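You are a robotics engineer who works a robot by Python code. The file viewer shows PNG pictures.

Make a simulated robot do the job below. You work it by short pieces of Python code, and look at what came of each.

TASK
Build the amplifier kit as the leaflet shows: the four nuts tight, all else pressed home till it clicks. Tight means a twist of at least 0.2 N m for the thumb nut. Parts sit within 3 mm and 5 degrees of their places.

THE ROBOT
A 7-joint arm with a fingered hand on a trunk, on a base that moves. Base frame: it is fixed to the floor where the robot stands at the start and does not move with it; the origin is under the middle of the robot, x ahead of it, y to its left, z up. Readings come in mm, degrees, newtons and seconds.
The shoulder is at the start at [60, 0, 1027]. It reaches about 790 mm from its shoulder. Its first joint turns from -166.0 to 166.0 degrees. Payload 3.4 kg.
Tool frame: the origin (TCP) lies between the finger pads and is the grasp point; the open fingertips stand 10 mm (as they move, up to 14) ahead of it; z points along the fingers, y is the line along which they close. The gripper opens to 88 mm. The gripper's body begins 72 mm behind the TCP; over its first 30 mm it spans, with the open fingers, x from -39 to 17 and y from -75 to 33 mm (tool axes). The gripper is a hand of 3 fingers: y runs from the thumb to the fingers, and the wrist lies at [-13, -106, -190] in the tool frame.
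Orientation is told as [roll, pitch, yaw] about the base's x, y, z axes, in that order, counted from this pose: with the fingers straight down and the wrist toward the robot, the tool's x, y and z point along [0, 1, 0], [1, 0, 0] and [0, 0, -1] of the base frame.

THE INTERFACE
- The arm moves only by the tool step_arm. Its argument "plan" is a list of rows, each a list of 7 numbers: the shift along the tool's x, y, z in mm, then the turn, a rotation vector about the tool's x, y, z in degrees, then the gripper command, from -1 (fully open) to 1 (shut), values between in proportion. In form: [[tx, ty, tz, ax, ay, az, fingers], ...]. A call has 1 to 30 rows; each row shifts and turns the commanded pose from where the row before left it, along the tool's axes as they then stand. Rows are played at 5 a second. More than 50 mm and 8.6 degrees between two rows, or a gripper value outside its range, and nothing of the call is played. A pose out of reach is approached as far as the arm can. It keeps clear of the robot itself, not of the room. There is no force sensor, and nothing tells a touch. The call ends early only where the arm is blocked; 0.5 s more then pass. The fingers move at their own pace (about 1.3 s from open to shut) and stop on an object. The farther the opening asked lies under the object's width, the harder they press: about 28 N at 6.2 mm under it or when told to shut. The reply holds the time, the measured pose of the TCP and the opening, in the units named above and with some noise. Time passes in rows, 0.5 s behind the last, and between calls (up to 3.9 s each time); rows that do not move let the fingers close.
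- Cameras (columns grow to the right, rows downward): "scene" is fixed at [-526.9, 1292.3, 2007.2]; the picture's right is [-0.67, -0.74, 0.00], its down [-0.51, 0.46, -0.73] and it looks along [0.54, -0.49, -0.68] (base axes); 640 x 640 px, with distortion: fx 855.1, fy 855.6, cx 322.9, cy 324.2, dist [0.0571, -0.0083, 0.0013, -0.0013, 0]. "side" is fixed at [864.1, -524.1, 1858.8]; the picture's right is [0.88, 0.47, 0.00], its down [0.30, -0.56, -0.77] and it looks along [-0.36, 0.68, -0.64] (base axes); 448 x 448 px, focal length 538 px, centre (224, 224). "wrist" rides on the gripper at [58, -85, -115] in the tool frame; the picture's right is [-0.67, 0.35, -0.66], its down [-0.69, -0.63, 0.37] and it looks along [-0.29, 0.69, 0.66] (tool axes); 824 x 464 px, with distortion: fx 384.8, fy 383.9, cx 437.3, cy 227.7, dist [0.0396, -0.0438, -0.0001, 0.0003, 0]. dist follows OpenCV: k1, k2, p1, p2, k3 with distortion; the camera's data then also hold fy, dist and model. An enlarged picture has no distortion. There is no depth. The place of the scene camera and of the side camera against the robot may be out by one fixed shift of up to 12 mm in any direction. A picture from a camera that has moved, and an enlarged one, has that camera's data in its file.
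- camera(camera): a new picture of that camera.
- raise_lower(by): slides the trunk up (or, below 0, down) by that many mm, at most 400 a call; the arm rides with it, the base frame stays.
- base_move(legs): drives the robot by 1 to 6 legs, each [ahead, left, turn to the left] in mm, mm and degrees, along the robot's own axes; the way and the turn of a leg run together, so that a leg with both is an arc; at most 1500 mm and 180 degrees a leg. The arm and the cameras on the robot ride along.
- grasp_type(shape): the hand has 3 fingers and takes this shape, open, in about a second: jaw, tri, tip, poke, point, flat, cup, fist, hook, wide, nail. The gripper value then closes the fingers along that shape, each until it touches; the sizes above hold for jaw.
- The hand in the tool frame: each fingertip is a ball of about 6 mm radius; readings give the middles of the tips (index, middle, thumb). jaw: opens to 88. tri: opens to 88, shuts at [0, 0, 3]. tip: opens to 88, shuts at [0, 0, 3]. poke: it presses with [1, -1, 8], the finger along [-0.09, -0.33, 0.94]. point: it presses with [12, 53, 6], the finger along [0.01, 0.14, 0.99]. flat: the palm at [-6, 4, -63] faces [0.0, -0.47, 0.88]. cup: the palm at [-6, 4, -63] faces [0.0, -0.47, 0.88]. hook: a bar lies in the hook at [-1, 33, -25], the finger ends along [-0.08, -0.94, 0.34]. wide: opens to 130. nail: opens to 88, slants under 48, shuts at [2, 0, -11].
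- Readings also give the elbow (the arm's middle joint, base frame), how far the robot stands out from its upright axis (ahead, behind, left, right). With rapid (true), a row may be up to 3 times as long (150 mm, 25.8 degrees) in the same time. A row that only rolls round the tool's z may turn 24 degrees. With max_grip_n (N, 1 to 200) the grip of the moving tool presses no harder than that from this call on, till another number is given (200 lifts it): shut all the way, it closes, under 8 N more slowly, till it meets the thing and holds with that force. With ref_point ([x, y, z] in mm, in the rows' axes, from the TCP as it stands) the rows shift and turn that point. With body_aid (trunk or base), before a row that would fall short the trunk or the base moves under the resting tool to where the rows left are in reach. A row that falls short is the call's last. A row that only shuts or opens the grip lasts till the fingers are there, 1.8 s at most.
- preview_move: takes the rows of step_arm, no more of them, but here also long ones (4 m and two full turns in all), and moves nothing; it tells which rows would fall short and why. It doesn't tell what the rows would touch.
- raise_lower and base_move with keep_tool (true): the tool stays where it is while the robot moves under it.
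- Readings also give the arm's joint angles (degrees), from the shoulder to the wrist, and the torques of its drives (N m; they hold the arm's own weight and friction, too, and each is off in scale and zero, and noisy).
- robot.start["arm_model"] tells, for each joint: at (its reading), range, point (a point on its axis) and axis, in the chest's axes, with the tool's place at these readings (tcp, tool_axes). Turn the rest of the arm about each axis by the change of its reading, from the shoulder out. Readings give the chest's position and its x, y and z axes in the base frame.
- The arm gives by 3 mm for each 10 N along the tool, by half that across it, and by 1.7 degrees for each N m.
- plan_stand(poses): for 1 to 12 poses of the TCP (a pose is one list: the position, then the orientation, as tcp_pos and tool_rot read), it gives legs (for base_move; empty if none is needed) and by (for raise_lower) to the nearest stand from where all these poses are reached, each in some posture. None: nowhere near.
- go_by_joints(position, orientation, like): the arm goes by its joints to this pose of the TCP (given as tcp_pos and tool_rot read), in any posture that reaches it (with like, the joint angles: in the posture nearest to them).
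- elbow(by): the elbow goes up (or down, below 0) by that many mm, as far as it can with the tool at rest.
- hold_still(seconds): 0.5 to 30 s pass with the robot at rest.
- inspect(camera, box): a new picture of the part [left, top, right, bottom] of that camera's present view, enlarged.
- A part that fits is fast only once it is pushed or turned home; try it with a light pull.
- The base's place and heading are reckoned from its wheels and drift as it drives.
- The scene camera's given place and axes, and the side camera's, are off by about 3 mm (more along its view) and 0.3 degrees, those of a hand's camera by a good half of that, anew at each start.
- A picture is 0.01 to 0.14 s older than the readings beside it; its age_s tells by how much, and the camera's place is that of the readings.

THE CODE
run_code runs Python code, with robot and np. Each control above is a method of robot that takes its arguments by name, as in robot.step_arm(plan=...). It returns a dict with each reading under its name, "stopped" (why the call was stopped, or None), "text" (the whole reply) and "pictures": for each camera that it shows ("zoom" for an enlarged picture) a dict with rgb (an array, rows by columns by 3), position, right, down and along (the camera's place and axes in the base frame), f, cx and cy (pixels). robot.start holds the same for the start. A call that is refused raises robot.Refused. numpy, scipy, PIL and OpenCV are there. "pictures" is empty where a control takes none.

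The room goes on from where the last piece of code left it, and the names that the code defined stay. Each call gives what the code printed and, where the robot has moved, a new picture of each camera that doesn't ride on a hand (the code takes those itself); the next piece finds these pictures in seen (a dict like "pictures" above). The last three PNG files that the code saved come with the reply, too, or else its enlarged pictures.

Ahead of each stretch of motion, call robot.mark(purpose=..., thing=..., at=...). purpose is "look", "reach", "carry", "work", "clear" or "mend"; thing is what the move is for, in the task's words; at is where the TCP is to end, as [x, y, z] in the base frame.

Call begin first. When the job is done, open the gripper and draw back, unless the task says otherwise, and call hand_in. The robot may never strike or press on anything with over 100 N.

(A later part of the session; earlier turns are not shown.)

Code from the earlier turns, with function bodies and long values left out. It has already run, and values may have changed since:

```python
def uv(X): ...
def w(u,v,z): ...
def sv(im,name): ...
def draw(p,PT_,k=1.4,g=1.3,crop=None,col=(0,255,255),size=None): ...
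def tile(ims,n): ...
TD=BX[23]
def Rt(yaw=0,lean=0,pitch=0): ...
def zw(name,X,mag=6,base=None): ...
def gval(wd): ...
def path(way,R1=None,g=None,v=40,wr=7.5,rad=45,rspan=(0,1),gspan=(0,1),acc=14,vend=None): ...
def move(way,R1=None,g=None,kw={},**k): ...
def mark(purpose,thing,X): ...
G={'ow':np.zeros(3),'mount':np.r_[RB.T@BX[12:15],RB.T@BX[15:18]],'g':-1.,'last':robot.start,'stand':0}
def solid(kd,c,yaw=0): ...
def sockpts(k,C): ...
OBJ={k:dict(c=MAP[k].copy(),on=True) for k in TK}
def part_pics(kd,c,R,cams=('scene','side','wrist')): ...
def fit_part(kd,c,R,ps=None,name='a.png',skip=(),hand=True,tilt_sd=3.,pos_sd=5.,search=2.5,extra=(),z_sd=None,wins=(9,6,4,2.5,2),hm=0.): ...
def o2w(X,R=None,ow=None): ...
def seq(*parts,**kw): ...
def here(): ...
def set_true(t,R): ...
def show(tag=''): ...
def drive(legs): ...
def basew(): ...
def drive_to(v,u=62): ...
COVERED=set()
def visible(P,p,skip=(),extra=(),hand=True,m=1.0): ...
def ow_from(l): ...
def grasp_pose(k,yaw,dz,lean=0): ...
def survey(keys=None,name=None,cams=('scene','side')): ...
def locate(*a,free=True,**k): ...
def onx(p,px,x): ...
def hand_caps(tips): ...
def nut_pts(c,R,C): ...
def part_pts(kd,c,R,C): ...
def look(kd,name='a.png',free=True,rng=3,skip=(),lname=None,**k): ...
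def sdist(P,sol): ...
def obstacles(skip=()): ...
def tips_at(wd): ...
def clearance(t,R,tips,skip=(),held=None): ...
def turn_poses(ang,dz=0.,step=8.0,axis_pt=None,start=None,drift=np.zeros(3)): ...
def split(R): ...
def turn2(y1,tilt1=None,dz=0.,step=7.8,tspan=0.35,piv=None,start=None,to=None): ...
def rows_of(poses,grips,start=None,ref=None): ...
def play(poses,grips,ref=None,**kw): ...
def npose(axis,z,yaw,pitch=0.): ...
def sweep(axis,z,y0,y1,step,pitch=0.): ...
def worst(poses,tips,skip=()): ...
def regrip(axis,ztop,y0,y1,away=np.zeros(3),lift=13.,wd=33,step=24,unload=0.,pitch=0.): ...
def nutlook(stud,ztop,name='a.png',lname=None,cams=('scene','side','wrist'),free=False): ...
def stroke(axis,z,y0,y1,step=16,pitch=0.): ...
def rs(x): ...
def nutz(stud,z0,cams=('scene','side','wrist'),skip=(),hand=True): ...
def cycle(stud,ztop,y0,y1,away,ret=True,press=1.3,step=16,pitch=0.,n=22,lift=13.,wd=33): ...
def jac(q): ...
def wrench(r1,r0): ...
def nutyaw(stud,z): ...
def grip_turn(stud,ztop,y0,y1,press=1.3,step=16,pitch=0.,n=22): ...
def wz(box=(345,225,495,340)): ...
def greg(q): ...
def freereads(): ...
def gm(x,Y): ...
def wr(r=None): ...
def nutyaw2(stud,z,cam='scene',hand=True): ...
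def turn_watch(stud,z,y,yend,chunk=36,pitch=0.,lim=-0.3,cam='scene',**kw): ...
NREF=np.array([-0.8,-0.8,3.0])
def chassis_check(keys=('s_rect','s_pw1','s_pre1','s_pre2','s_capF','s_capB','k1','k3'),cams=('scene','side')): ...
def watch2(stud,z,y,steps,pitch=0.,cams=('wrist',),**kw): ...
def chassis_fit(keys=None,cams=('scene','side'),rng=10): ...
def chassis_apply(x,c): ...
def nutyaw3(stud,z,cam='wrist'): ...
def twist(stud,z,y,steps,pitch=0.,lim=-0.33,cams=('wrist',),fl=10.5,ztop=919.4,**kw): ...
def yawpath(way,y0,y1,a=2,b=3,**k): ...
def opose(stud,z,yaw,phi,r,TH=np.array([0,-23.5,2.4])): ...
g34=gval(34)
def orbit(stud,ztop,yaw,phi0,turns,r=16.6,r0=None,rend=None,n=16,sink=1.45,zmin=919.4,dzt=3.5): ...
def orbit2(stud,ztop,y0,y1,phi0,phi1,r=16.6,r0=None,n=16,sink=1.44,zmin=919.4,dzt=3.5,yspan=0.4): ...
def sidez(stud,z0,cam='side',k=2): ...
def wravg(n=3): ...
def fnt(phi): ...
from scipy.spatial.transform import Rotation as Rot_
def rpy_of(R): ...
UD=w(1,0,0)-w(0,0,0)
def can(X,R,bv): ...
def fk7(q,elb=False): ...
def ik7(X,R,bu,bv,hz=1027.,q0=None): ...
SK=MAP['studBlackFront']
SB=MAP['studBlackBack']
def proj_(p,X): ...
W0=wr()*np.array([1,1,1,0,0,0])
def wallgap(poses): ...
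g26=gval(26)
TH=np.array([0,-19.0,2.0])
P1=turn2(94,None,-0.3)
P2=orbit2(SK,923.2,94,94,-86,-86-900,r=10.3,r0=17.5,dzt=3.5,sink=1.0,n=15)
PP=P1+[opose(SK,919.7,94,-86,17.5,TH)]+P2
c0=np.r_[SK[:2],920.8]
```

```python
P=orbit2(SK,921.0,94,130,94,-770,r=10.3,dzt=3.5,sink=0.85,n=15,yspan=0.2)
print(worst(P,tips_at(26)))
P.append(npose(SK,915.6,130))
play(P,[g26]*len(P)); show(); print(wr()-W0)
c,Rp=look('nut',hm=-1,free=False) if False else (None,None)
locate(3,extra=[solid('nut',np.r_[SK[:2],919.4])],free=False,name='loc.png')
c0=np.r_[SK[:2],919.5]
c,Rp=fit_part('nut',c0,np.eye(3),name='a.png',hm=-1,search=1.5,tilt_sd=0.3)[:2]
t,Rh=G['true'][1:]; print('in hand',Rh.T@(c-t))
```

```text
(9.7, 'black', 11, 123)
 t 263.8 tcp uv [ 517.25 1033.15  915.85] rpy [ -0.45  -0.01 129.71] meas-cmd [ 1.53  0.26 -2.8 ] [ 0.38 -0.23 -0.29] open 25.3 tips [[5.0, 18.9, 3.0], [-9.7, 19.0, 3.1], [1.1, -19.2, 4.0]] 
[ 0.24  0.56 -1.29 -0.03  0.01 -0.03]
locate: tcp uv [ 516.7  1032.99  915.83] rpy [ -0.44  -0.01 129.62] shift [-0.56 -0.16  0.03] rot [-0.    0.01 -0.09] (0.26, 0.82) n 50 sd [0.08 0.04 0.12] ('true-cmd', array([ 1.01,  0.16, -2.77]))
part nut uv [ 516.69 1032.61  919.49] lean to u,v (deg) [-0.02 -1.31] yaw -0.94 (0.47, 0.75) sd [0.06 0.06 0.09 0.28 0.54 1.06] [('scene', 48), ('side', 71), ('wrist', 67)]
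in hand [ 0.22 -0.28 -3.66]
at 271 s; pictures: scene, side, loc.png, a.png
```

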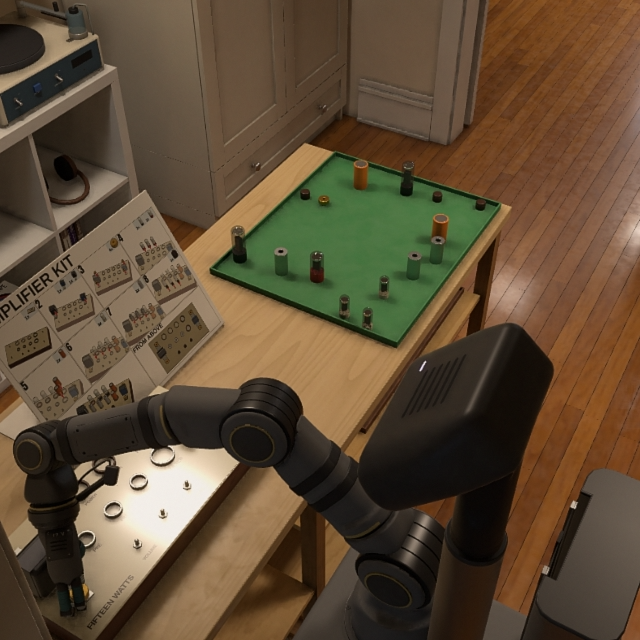

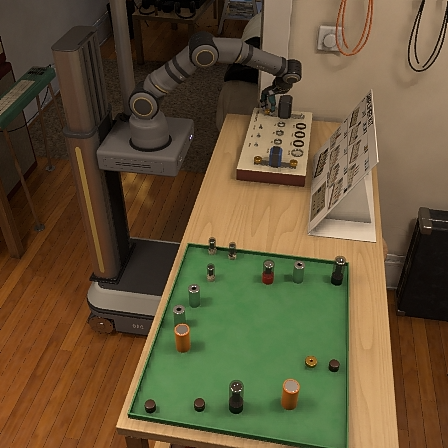

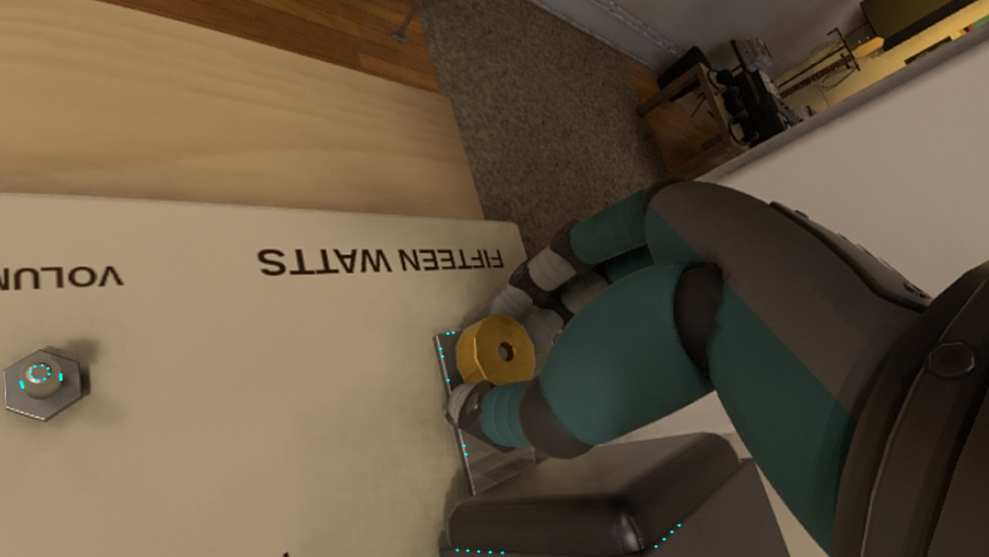

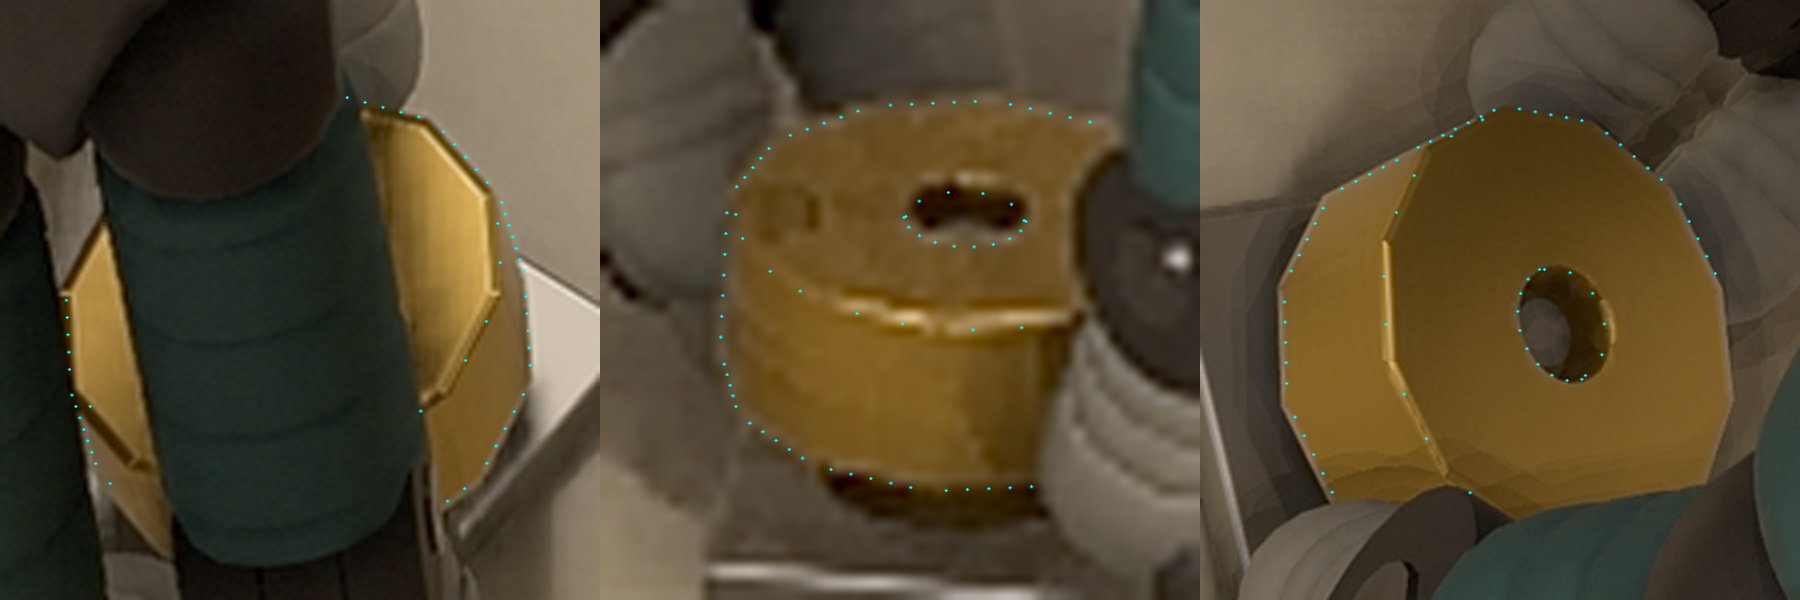

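```python
r=robot.camera(camera='side'); print([k for k in r if k!='pictures'])
SKc=SK-np.r_[UD[:2]*0.6,0]
play([npose(SKc,916.4,130)]*2,[g26,1.0],max_grip_n=200); show(); print(wr()-W0)
print(nutyaw3(SK,919.4)[:3])
y=twist(SKc,916.4,130,[36,18])
```

```text
['stopped', 'text', 'taken']
 t 276.4 tcp uv [ 516.14 1032.86  915.74] rpy [ -0.3   -0.05 129.69] meas-cmd [ 1.04  0.02 -3.66] [ 0.28 -0.12 -0.31] open 16.9 tips [[3.9, 14.0, 2.9], [-9.1, 14.1, 2.7], [1.1, -14.9, 2.5]] 
[ 1.71  3.2  -0.44  0.   -0.01  0.04]
(29.2, 0.178, 0.093)
94 F,M [ 2.25  1.81  2.72 -0.   -0.01 -0.05] [('wrist', 5.1, 0.149, 0.084)] 13.0 [[7.9, 12.5, 3.1], [-8.8, 13.5, 3.7], [-1.6, -14.7, 3.0]] 
76 F,M [ 2.42  3.29  3.22 -0.01 -0.02 -0.14] [('wrist', 15.1, 0.142, 0.083)] 12.5 [[7.8, 13.1, 2.8], [-10.8, 12.4, 3.1], [-0.4, -14.7, 2.9]]
at 279 s; pictures: scene, side, a.png
```

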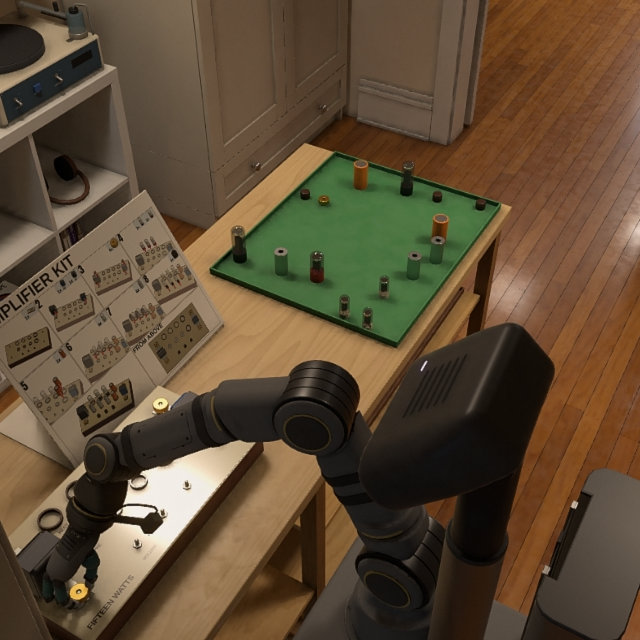

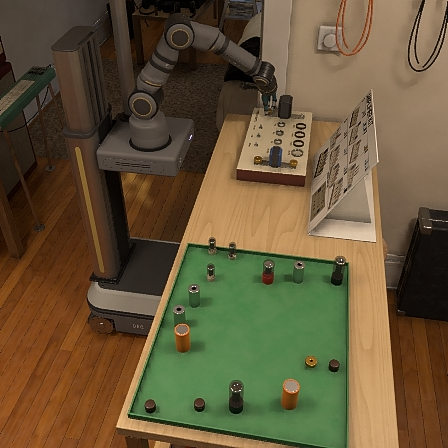

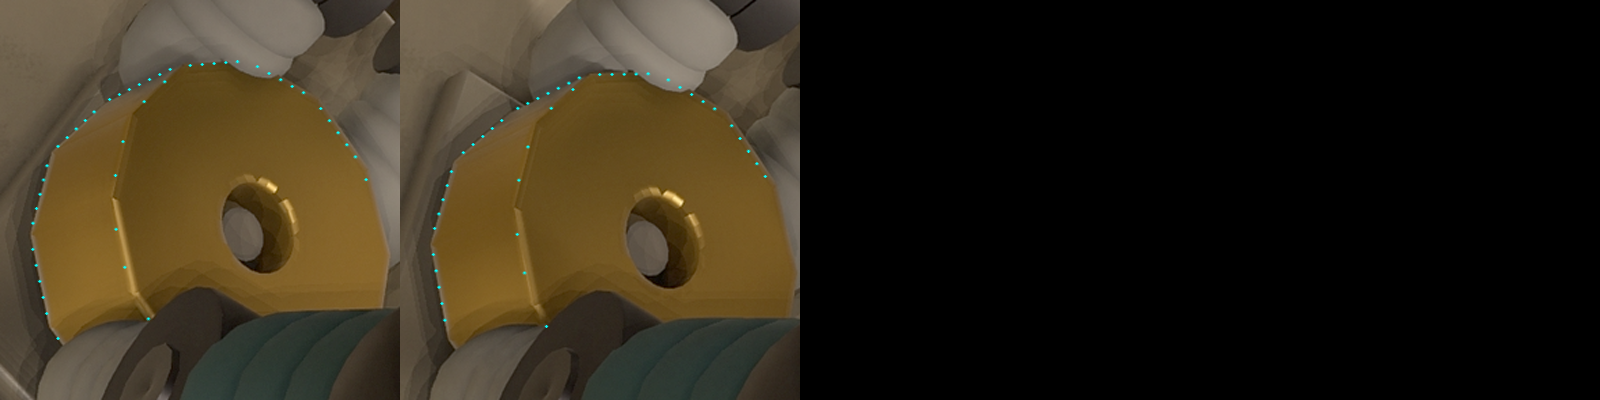

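```python
g32=gval(32)
P1=sweep(SKc,916.2,76,66,10)
P2=[P1[-1]]+sweep(SKc,915.4,66,124,20)
play(P1+[P1[-1]]+P2+[P2[-1]],[1.0]*(len(P1)+1)+[g32]*len(P2)+[1.0],ref=NREF); show(); print(wr()-W0)
print(nutyaw3(SK,919.4)[:3])
y=twist(SKc,915.4,124,[24,10,8],lim=-0.31)
```

```text
t 283.0 tcp uv [ 515.2  1032.54  914.9 ] rpy [ -0.24  -0.01 124.17] meas-cmd [ 0.09 -0.41 -3.5 ] [ 0.2  -0.14  0.17] open 19.7 tips [[5.2, 14.1, 2.3], [-8.8, 13.4, 2.8], [1.4, -16.3, 1.9]] 
[ 1.78 -0.12 -0.99  0.02  0.    0.02]
(9.4, 0.186, 0.098)
100 F,M [ 9.99  2.1   0.04  0.   -0.01 -0.13] [('wrist', 26.9, 0.163, 0.077)] 14.1 [[4.3, 11.4, 2.7], [-8.8, 13.4, 2.8], [-2.7, -15.8, 1.7]] 
90 F,M [ 8.8   1.69 -0.09 -0.   -0.02 -0.28] [('wrist', 21.2, 0.151, 0.075)] 13.3 [[6.5, 9.6, 3.3], [-8.8, 13.4, 2.8], [-2.3, -15.7, 2.0]] 
82 F,M [ 9.57  0.17 -0.44 -0.01 -0.02 -0.31] [('wrist', 13.9, 0.14, 0.064)] 13.3 [[6.5, 9.6, 3.3], [-8.8, 13.4, 2.8], [-1.3, -15.7, 1.8]]
at 286 s; pictures: scene, side, a.png
```

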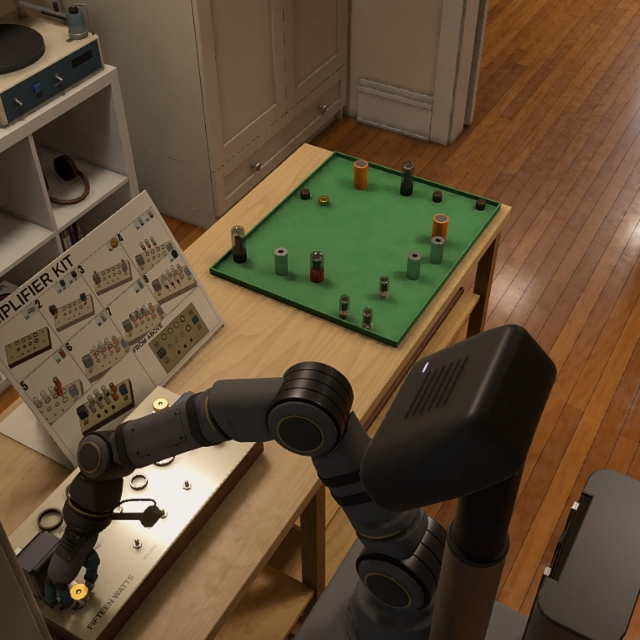

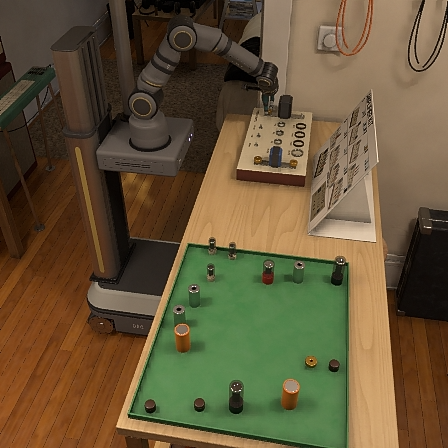

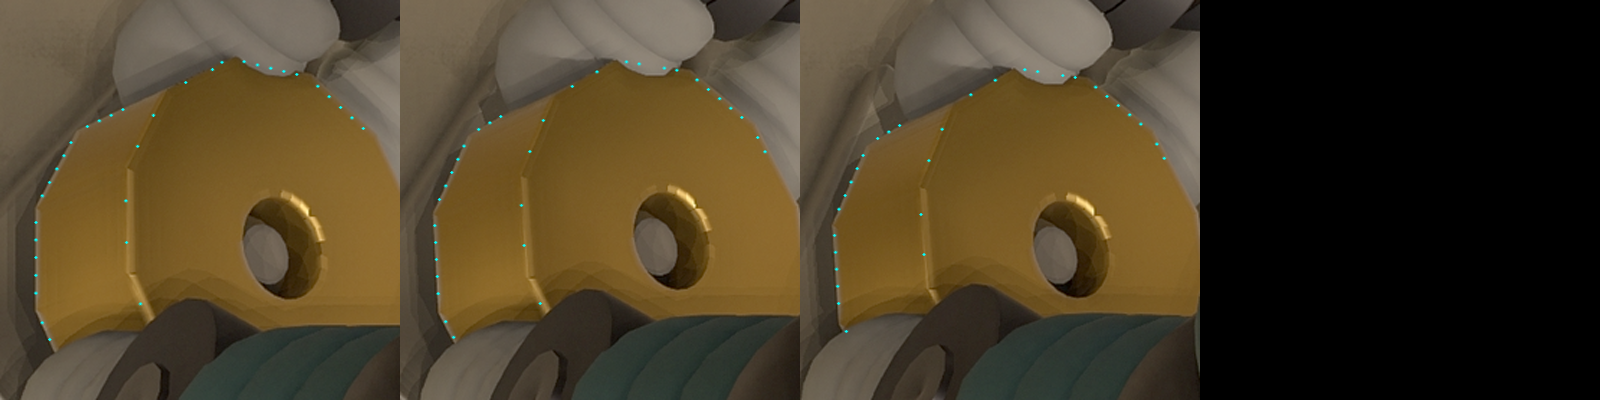

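```python
SKd=SKc-np.r_[UD[:2]*1.0,0]
y=twist(SKd,915.4,82,[8],lim=-0.6)
print(wr()-W0)
chassis_fit(rng=0)
```

```text
74 F,M [ 7.46 -0.61 -0.82 -0.01 -0.02 -0.36] [('wrist', 10.1, 0.136, 0.071)] 12.6 [[5.9, 9.3, 2.7], [-9.2, 14.6, 2.7], [-1.3, -15.7, 1.8]] 
[ 7.73 -0.03 -2.06 -0.01 -0.02 -0.36]
chassis shift u,v,yaw [-0.05  0.13 -0.02] (0.41, 0.82)
at 286 s; pictures: scene, side, a.png, ch.png
```

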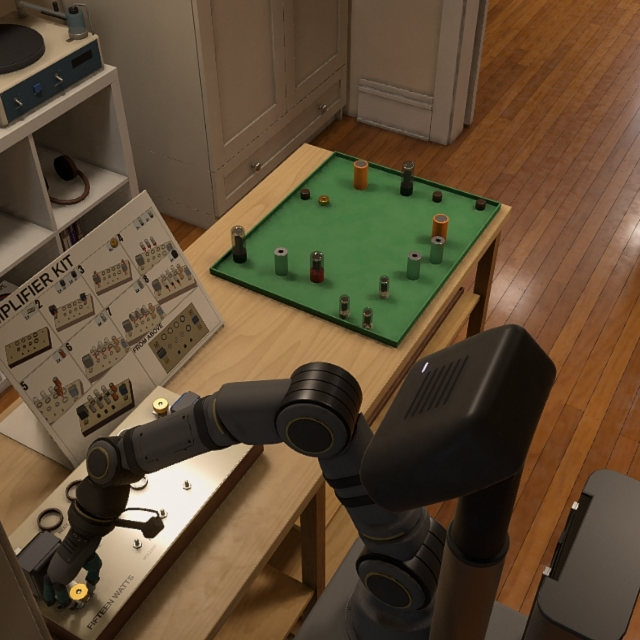

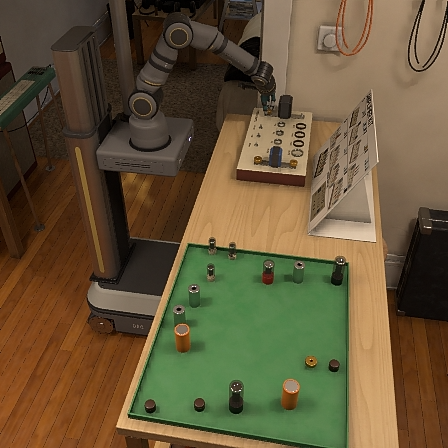

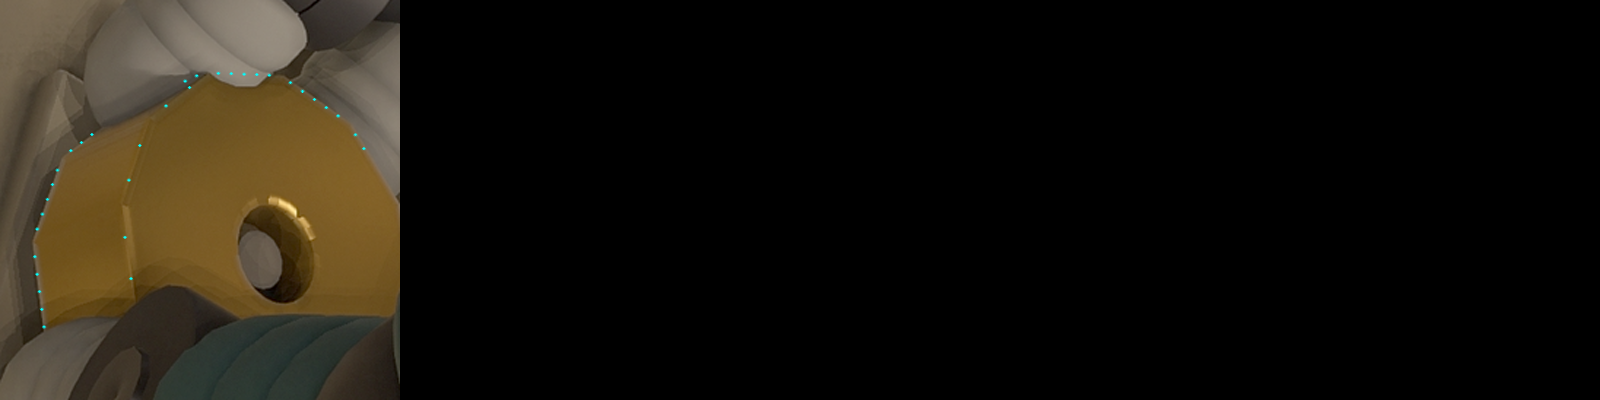

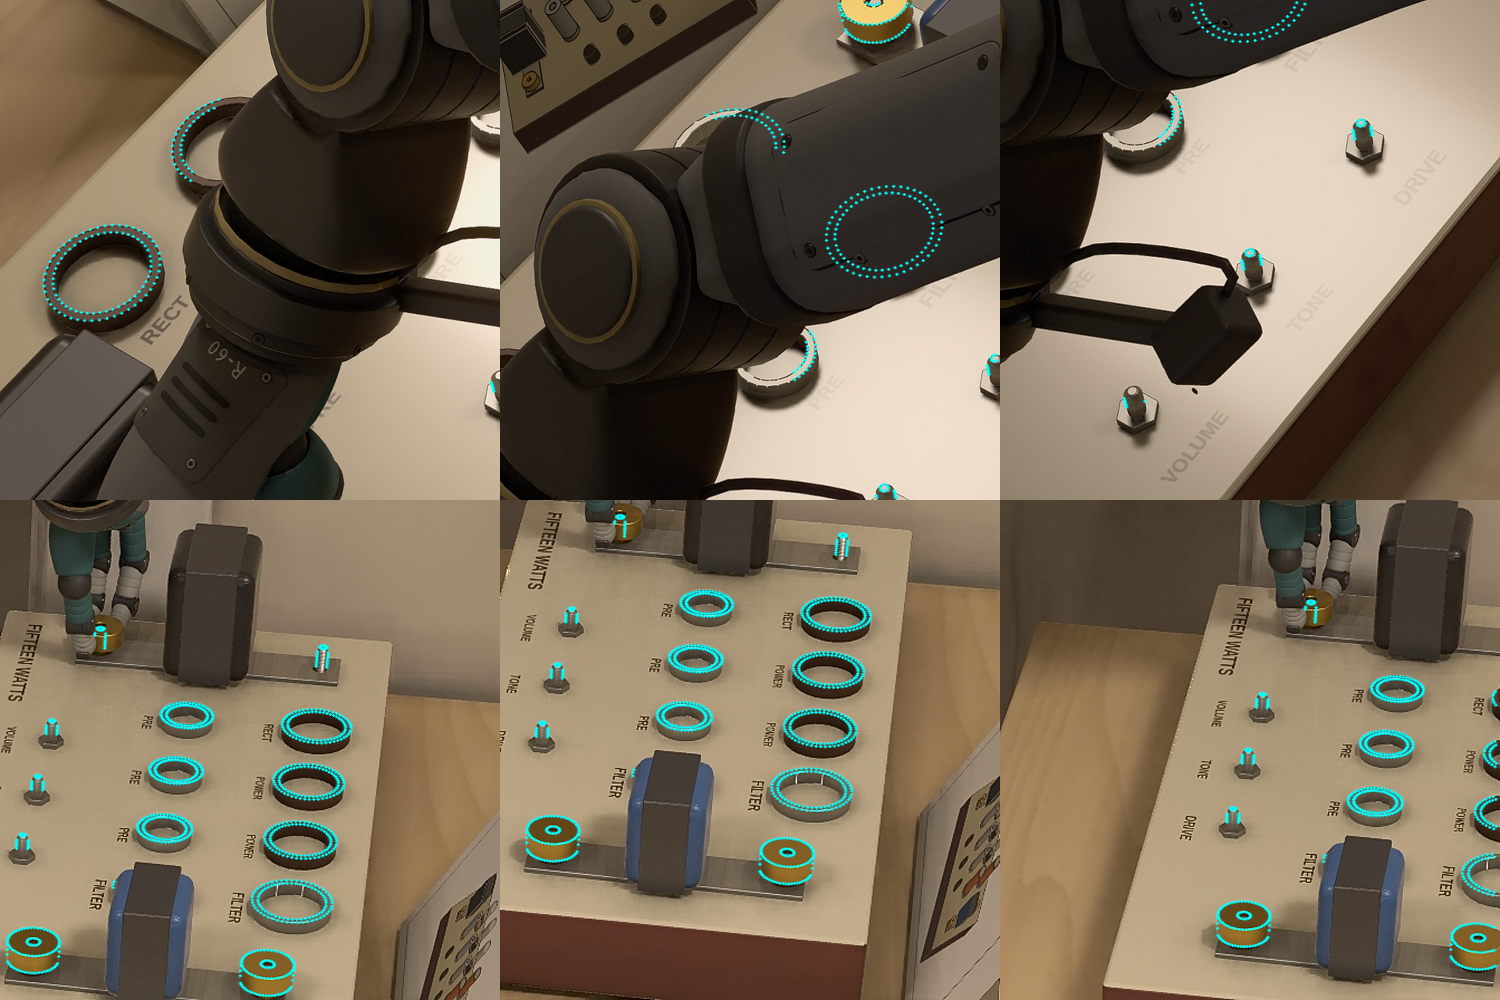

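```python
OBJ['nutKF']=dict(c=np.r_[SK[:2],919.4],on=True,fixed=True,yaw=10.0); COVERED.add('studBlackFront')
for y in (-50,-35,-20,0,20):
    X,R=grasp_pose('nut1',y,-2)
    print(y,clearance(X,R,tips_at(42),skip=('nut1',)),[(bv,ik7(X,R,62,bv)[0][3]) for bv in (300,260,220,180)])
```

```text
-50 (13.3, 'knob1', 4) [(300, np.float64(14.0)), (260, np.float64(38.0)), (220, np.float64(49.0)), (180, np.float64(55.0))]
-35 (4.5, 'knob1', 4) [(300, np.float64(23.0)), (260, np.float64(44.0)), (220, np.float64(54.0)), (180, np.float64(61.0))]
-20 (-1.6, 'knob1', 4) [(300, np.float64(14.0)), (260, np.float64(42.0)), (220, np.float64(54.0)), (180, np.float64(61.0))]
0 (-1.0, 'knob1', 4) [(300, np.float64(14.0)), (260, np.float64(22.0)), (220, np.float64(45.0)), (180, np.float64(56.0))]
20 (-2.8, 'knob1', 7) [(300, np.float64(14.0)), (260, np.float64(14.0)), (220, np.float64(14.0)), (180, np.float64(39.0))]
at 286 s; pictures: none, as the robot has not moved
```

```python
def chk(way,R1,wd,skip=(),**k):
    P,Gs=path(way,R1,None,**k)
    return len(P),worst(P,tips_at(wd),skip=skip)
t0,R0=here()
way=[t0+[0,0,100],w(660,612,1015)]
print(chk(way,Rt(-50),36,skip=('nutKF',),rspan=(0.2,1),rad=30))
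mark('clear','thumb nut',t0+[0,0,100])
g42=gval(42)
seq(('g',g34),dict(way=way,R1=Rt(-50),g=g42,rspan=(0.2,1),gspan=(0.3,0.6),rad=30))
Xg,Rg=grasp_pose('nut1',-50,-2)
mark('reach','thumb nut',Xg)
drive_to(200)
locate(14,name='loc.png')
print(basew())
survey(['nut1','knob1'],name='a.png')
```

```text
(24, (10.6, 'black', 8, 74))
locate: tcp uv [ 663.48  -12.43 1011.51] rpy [  0.27  -0.64 -49.26] shift [-1.9   0.4  -0.08] rot [-0.14 -0.47 -0.07] (0.3, 0.91) n 325 sd [0.43 0.38 0.32] 
[ 61.93 197.76   0.2 ]
[('nut1', [0.98, 0.98]), ('knob1', [1.0, 1.0])]
at 296 s; pictures: scene, side, loc.png, a.png
```

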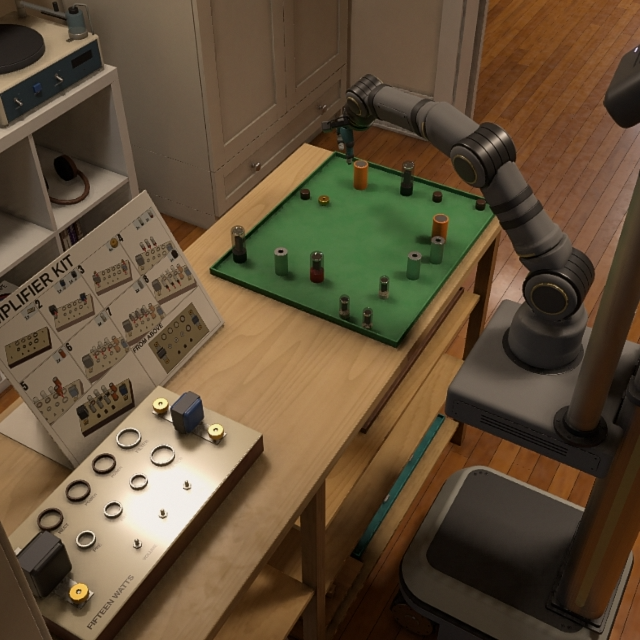

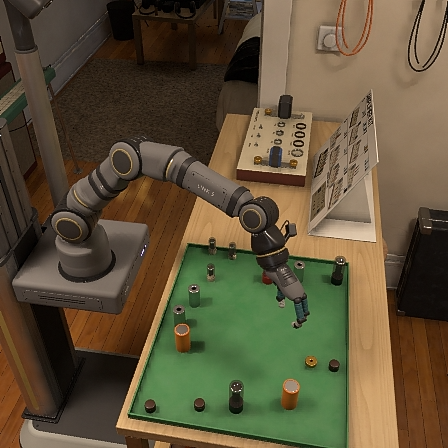

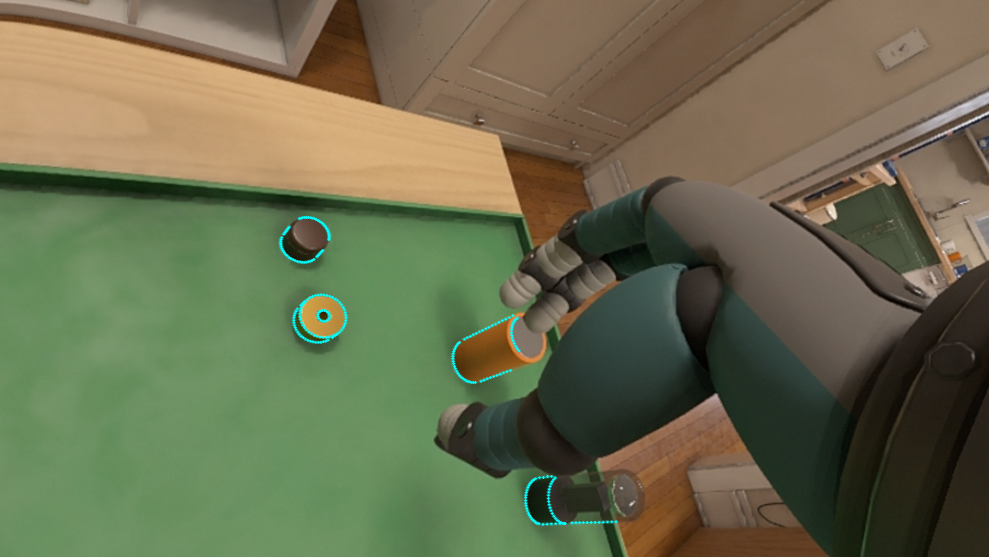

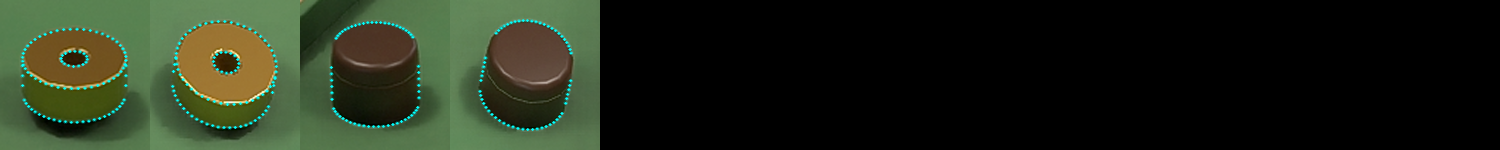

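```python
way=[Xg+[0,0,60],Xg+[0,0,5]]
print(chk(way,Rg,42,skip=('nut1',)))
move(way,Rg)
locate(4,name='loc.png')
print(uv(Xg))
```

```text
(7, (14.1, 'knob1', 3, -50))
locate: tcp uv [725.55 -17.86 874.35] rpy [  0.3   -0.21 -49.81] shift [ 1.69 -1.14  0.68] rot [-0.   -0.17  0.  ] (0.25, 0.86) n 226 sd [0.1  0.12 0.2 ] 
[723.36 -18.11 869.23]
at 298 s; pictures: scene, side, loc.png
```

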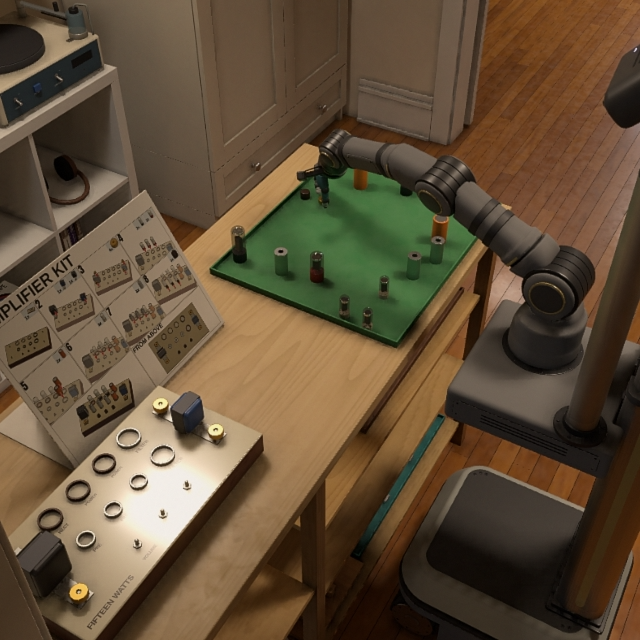

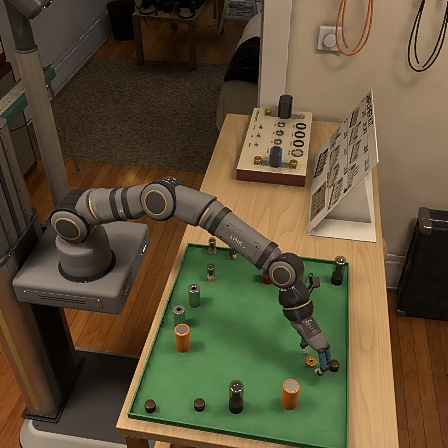

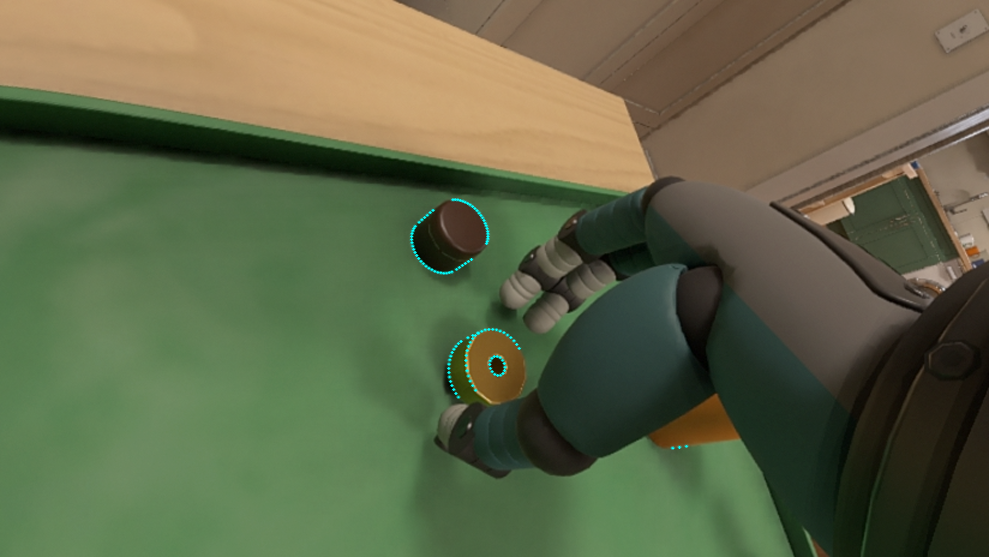

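```python
seq(dict(way=[Xg],R1=Rg,g=g34,v=6),('g',1.0),max_grip_n=12); show()
assert 14<G['last']['gripper_width']<24
OBJ['nut1']['on']=False
mark('carry','thumb nut',np.r_[SB[:2],921.0])
print(ik7(w(638,1020,1015),Rt(98),62,930))
way=[Xg+[0,0,130],w(638,288,1015)]
print(chk(way,Rt(98),19,rspan=(0.25,1)))
move(way,Rt(98),g=1.0,rspan=(0.25,1)); show()
drive_to(925)
G['held']=(np.array([-1,-1.4,-2.0]),G['held'][1])
c,Rp=look('nut',hm=-1,free=True,rng=16,lname='loc.png')
print(basew(), uv(SB))
```

```text
t 299.8 tcp uv [722.84 -19.28 869.5 ] rpy [  0.16   0.02 -49.82] meas-cmd [-0.53 -1.18  0.27] [ 0.15 -0.07  0.18] open 20.5 tips [[5.2, 14.9, 3.4], [-9.1, 14.6, 2.6], [-0.1, -16.2, 2.6]] 
(array([  1.,  57.,   0.,  28.,  37., 100., -94.]), np.float64(0.0))
(30, (14.2, 'knob1', 4, -50))
 t 306.4 tcp uv [ 637.41  286.75 1015.23] rpy [-0.08 -0.08 97.93] meas-cmd [-0.59 -1.25  0.23] [ 0.11 -0.04 -0.07] open 17.9 tips [[4.8, 14.8, 3.2], [-9.0, 13.9, 3.7], [0.3, -16.5, 2.4]] 
locate: tcp uv [ 638.24 1022.44 1014.99] rpy [ 0.02  0.57 97.83] shift [-2.76 -3.06  0.59] rot [-0.67 -0.17 -0.44] (0.55, 0.72) n 561 sd [0.15 0.29 0.14] 
part nut uv [ 640.23 1021.73 1017.02] lean to u,v (deg) [0.78 1.24] yaw 118.26 (0.54, 0.72) sd [0.05 0.09 0.1  0.57 0.56 1.31] [('scene', 49), ('side', 59), ('wrist', 62)]
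in hand [-1.87 -1.   -2.03] tilt [-0.92  0.56]
[ 66.63 935.05   0.04] [ 640.81 1031.28  917.32]
at 310 s; pictures: scene, side, loc.png, a.png
```

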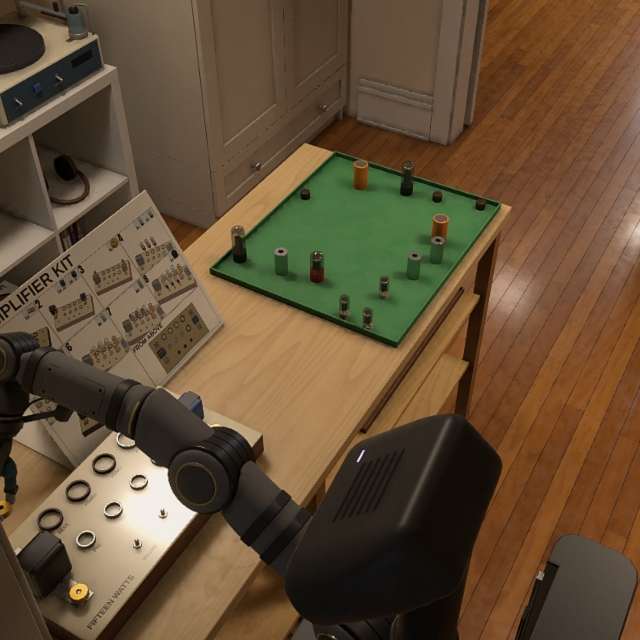

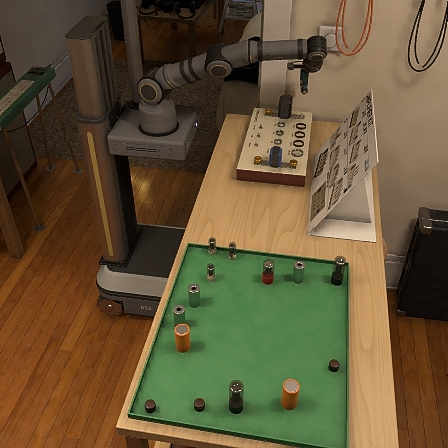

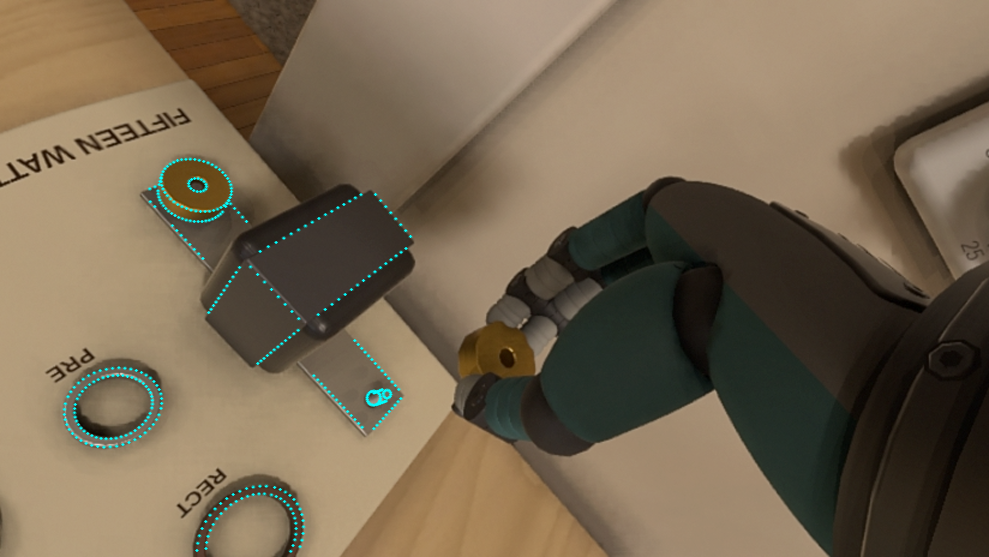

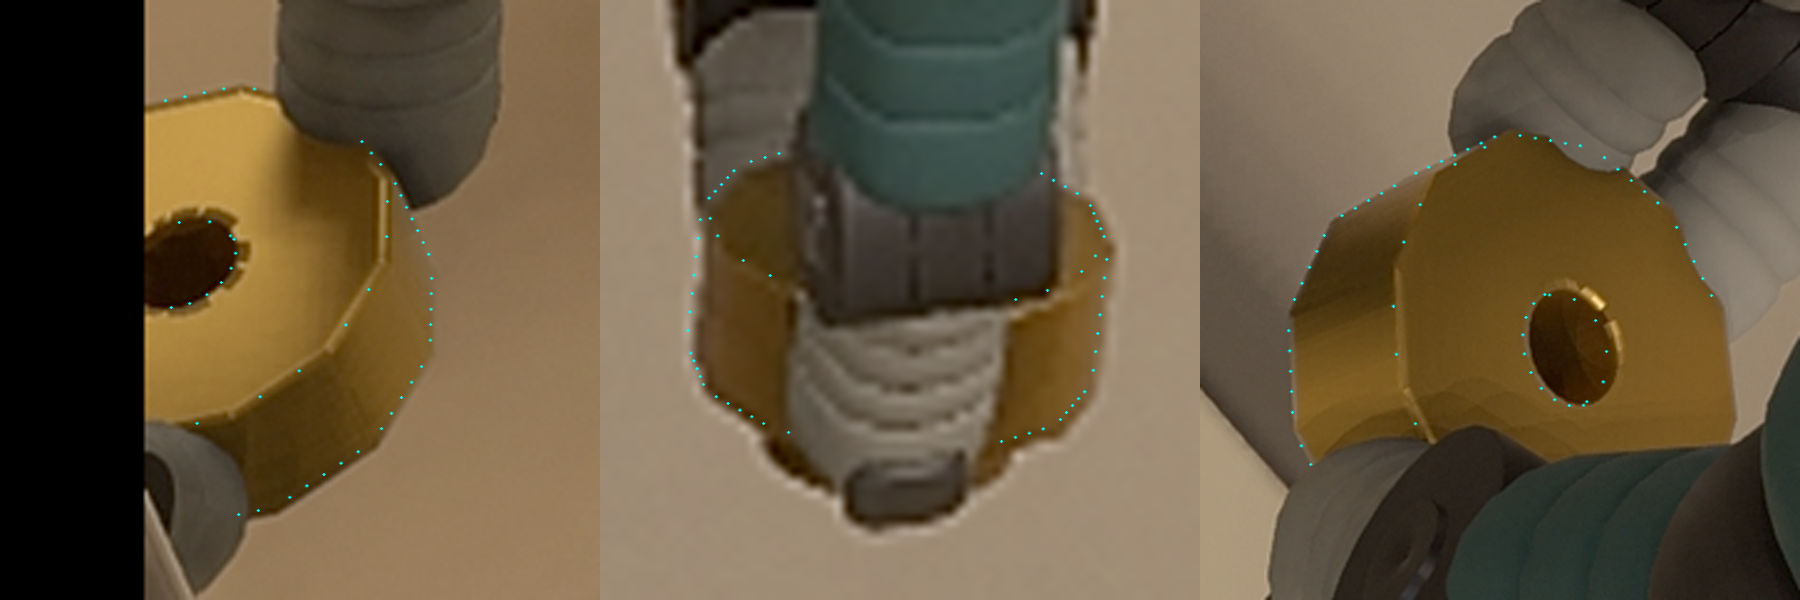

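```python
for i in range(3):
    locate(4,name='loc.png',th_sd=0.5,t_sd=0.4,z_sd=2.0)
c,Rp=look('nut',hm=-1,free=True,rng=2)
ims=[]
for cam,mg in (('wrist',8),('side',14)):
    p=zw(cam,SB-[0,0,6],mag=mg)
    ims.append(draw(p,sockpts('studBlackBack',np.array(p['position'])),size=700,g=1.5))
sv(tile(ims,2),'a.png')
```

```text
locate: tcp uv [ 638.2  1021.75 1014.97] rpy [-0.07  0.15 97.84] shift [-0.05 -0.7  -0.02] rot [-0.25 -0.06  0.02] (0.68, 0.67) n 569 sd [0.13 0.22 0.14] 
locate: tcp uv [ 638.22 1021.8  1014.99] rpy [-0.05  0.19 97.84] shift [0.02 0.05 0.02] rot [-0.3  -0.06  0.  ] (0.62, 0.67) n 567 sd [0.12 0.21 0.14] 
locate: tcp uv [ 638.19 1021.91 1015.04] rpy [-0.05  0.28 97.83] shift [-0.03  0.11  0.05] rot [-0.38 -0.1  -0.01] (0.61, 0.69) n 564 sd [0.14 0.28 0.15] 
locate: tcp uv [ 638.26 1021.66 1014.93] rpy [-0.05  0.08 97.86] shift [ 0.08 -0.26 -0.1 ] rot [-0.2  -0.01  0.03] (0.65, 0.66) n 572 sd [0.09 0.21 0.13] 
part nut uv [ 640.39 1021.48 1016.71] lean to u,v (deg) [0.35 0.26] yaw 117.93 (0.44, 0.8) sd [0.06 0.08 0.1  0.77 0.55 1.46] [('scene', 49), ('side', 60), ('wrist', 61)]
in hand [-2.08 -0.47 -1.77] tilt [-0.43  0.13]
at 310 s; pictures: loc.png
```

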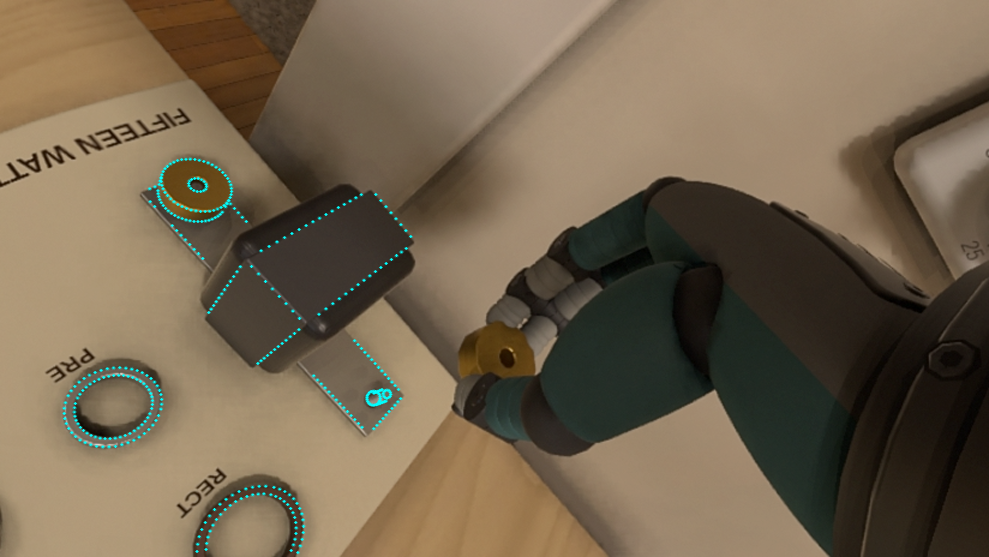

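```python
for i in range(2):
    locate(3,name='loc.png',skip=('black',),th_sd=0.5,t_sd=0.3,z_sd=2.0)
print(OBJ['black'])
Rb=Rot_.from_euler('z',OBJ['black']['yaw'],degrees=True).as_matrix()
cb,Rb2=fit_part('black',OBJ['black']['c'],Rb,name='b.png',skip=('black',),search=1.5,tilt_sd=0.1,z_sd=0.1)[:2]
ims=[]
for cam,mg in (('wrist',8),('side',14)):
    p=zw(cam,SB-[0,0,6],mag=mg)
    ims.append(draw(p,sockpts('studBlackBack',np.array(p['position'])),size=700,g=1.5))
sv(tile(ims,2),'c.png')
```

```text
locate: tcp uv [ 638.52 1021.09 1014.97] rpy [ 0.   -0.21 97.89] shift [ 0.26 -0.57  0.03] rot [0.04 0.16 0.05] (0.45, 0.8) n 352 sd [0.25 0.31 0.22] 
locate: tcp uv [ 638.59 1021.1  1014.92] rpy [ 0.04 -0.21 97.9 ] shift [ 0.06  0.01 -0.05] rot [0.03 0.19 0.05] (0.44, 0.79) n 356 sd [0.23 0.28 0.2 ] 
{'c': array([ 219.27, 1162.02,  905.05]), 'on': True, 'yaw': np.float64(17.693861701379234), 'fixed': True}
part black uv [ 578.2  1031.79  904.91] lean to u,v (deg) [-0.07 -0.08] yaw -1.12 (0.45, 0.84) sd [0.08 0.06 0.07 0.08 0.08 0.09] [('scene', 81), ('side', 156), ('wrist', 155)]
at 310 s; pictures: loc.png, b.png
```

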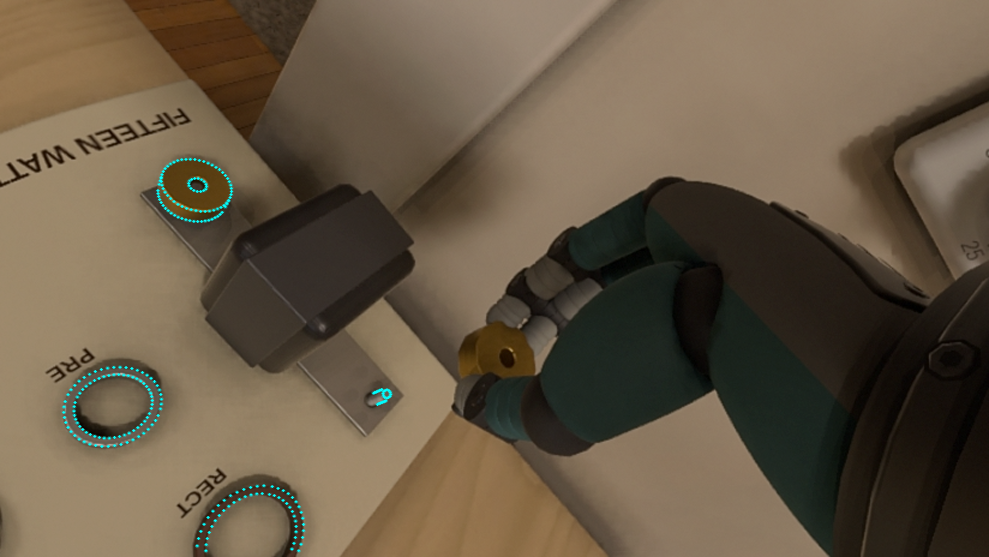

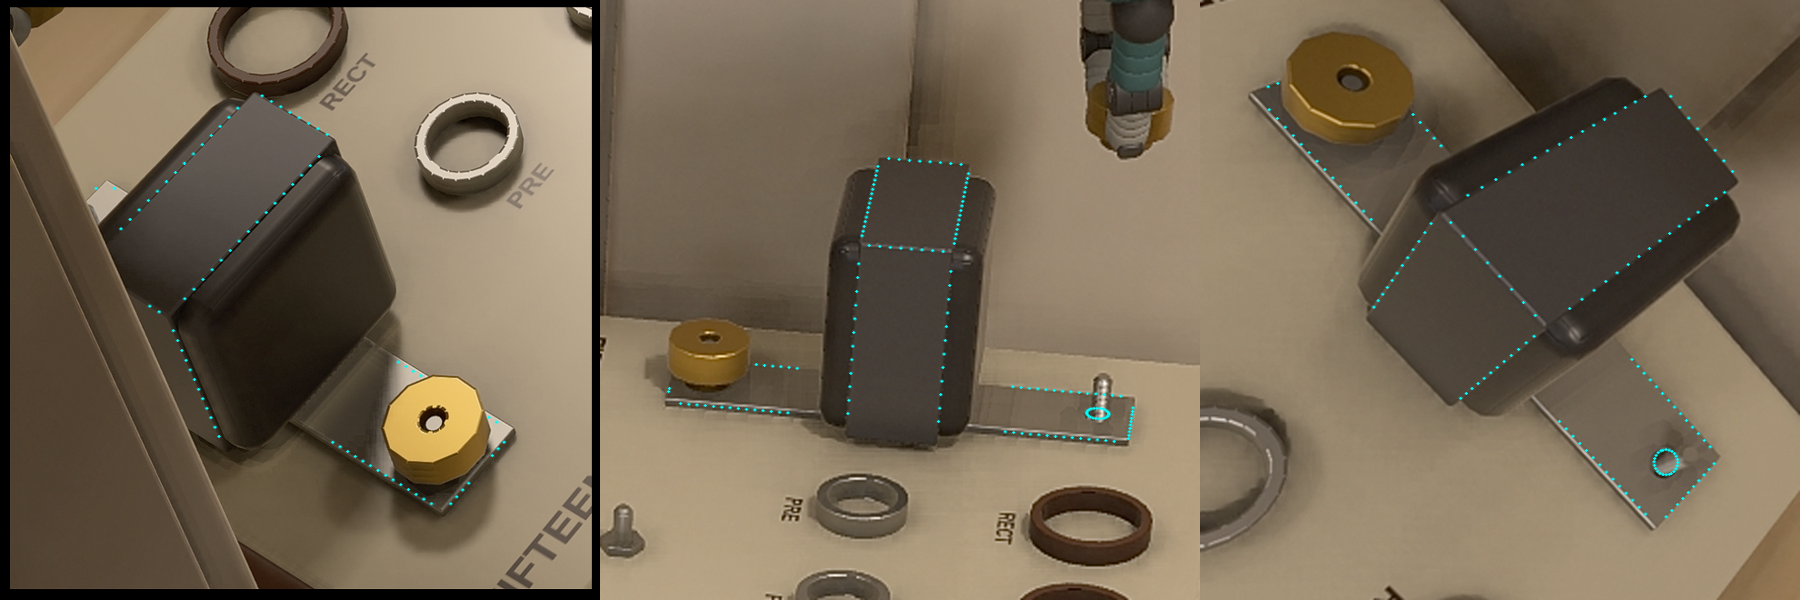

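```python
OBJ['black']['c']=cb; OBJ['black']['yaw']=TD-1.12
locate(2,name='loc.png',th_sd=0.4,t_sd=0.2,z_sd=2.0)
ims=[]
for cam,mg in (('wrist',8),('side',14)):
    p=zw(cam,SB-[0,0,6],mag=mg)
    im=draw(p,sockpts('studBlackBack',np.array(p['position'])),size=700,g=1.5)
    h,wd_=im.shape[:2]; ims.append(im[:700,(wd_-700)//2:(wd_-700)//2+700])
sv(np.hstack(ims),'c.png')
c,Rp=look('nut',hm=-1,free=True,rng=2)
```

```text
locate: tcp uv [ 638.23 1021.48 1015.09] rpy [-0.08  0.02 97.85] shift [-0.36  0.38  0.18] rot [-0.13 -0.01 -0.01] (0.6, 0.73) n 566 sd [0.11 0.21 0.14] 
locate: tcp uv [ 638.44 1021.88 1015.02] rpy [ 0.05  0.27 97.85] shift [ 0.2   0.41 -0.07] rot [-0.41 -0.   -0.01] (0.62, 0.71) n 567 sd [0.09 0.24 0.14] 
part nut uv [ 640.49 1021.55 1016.67] lean to u,v (deg) [0.71 1.25] yaw 117.26 (0.39, 0.77) sd [0.04 0.07 0.09 0.47 0.46 1.13] [('scene', 48), ('side', 58), ('wrist', 62)]
in hand [-1.99 -0.61 -1.65] tilt [-0.82  0.87]
at 310 s; pictures: loc.png, c.png, a.png
```

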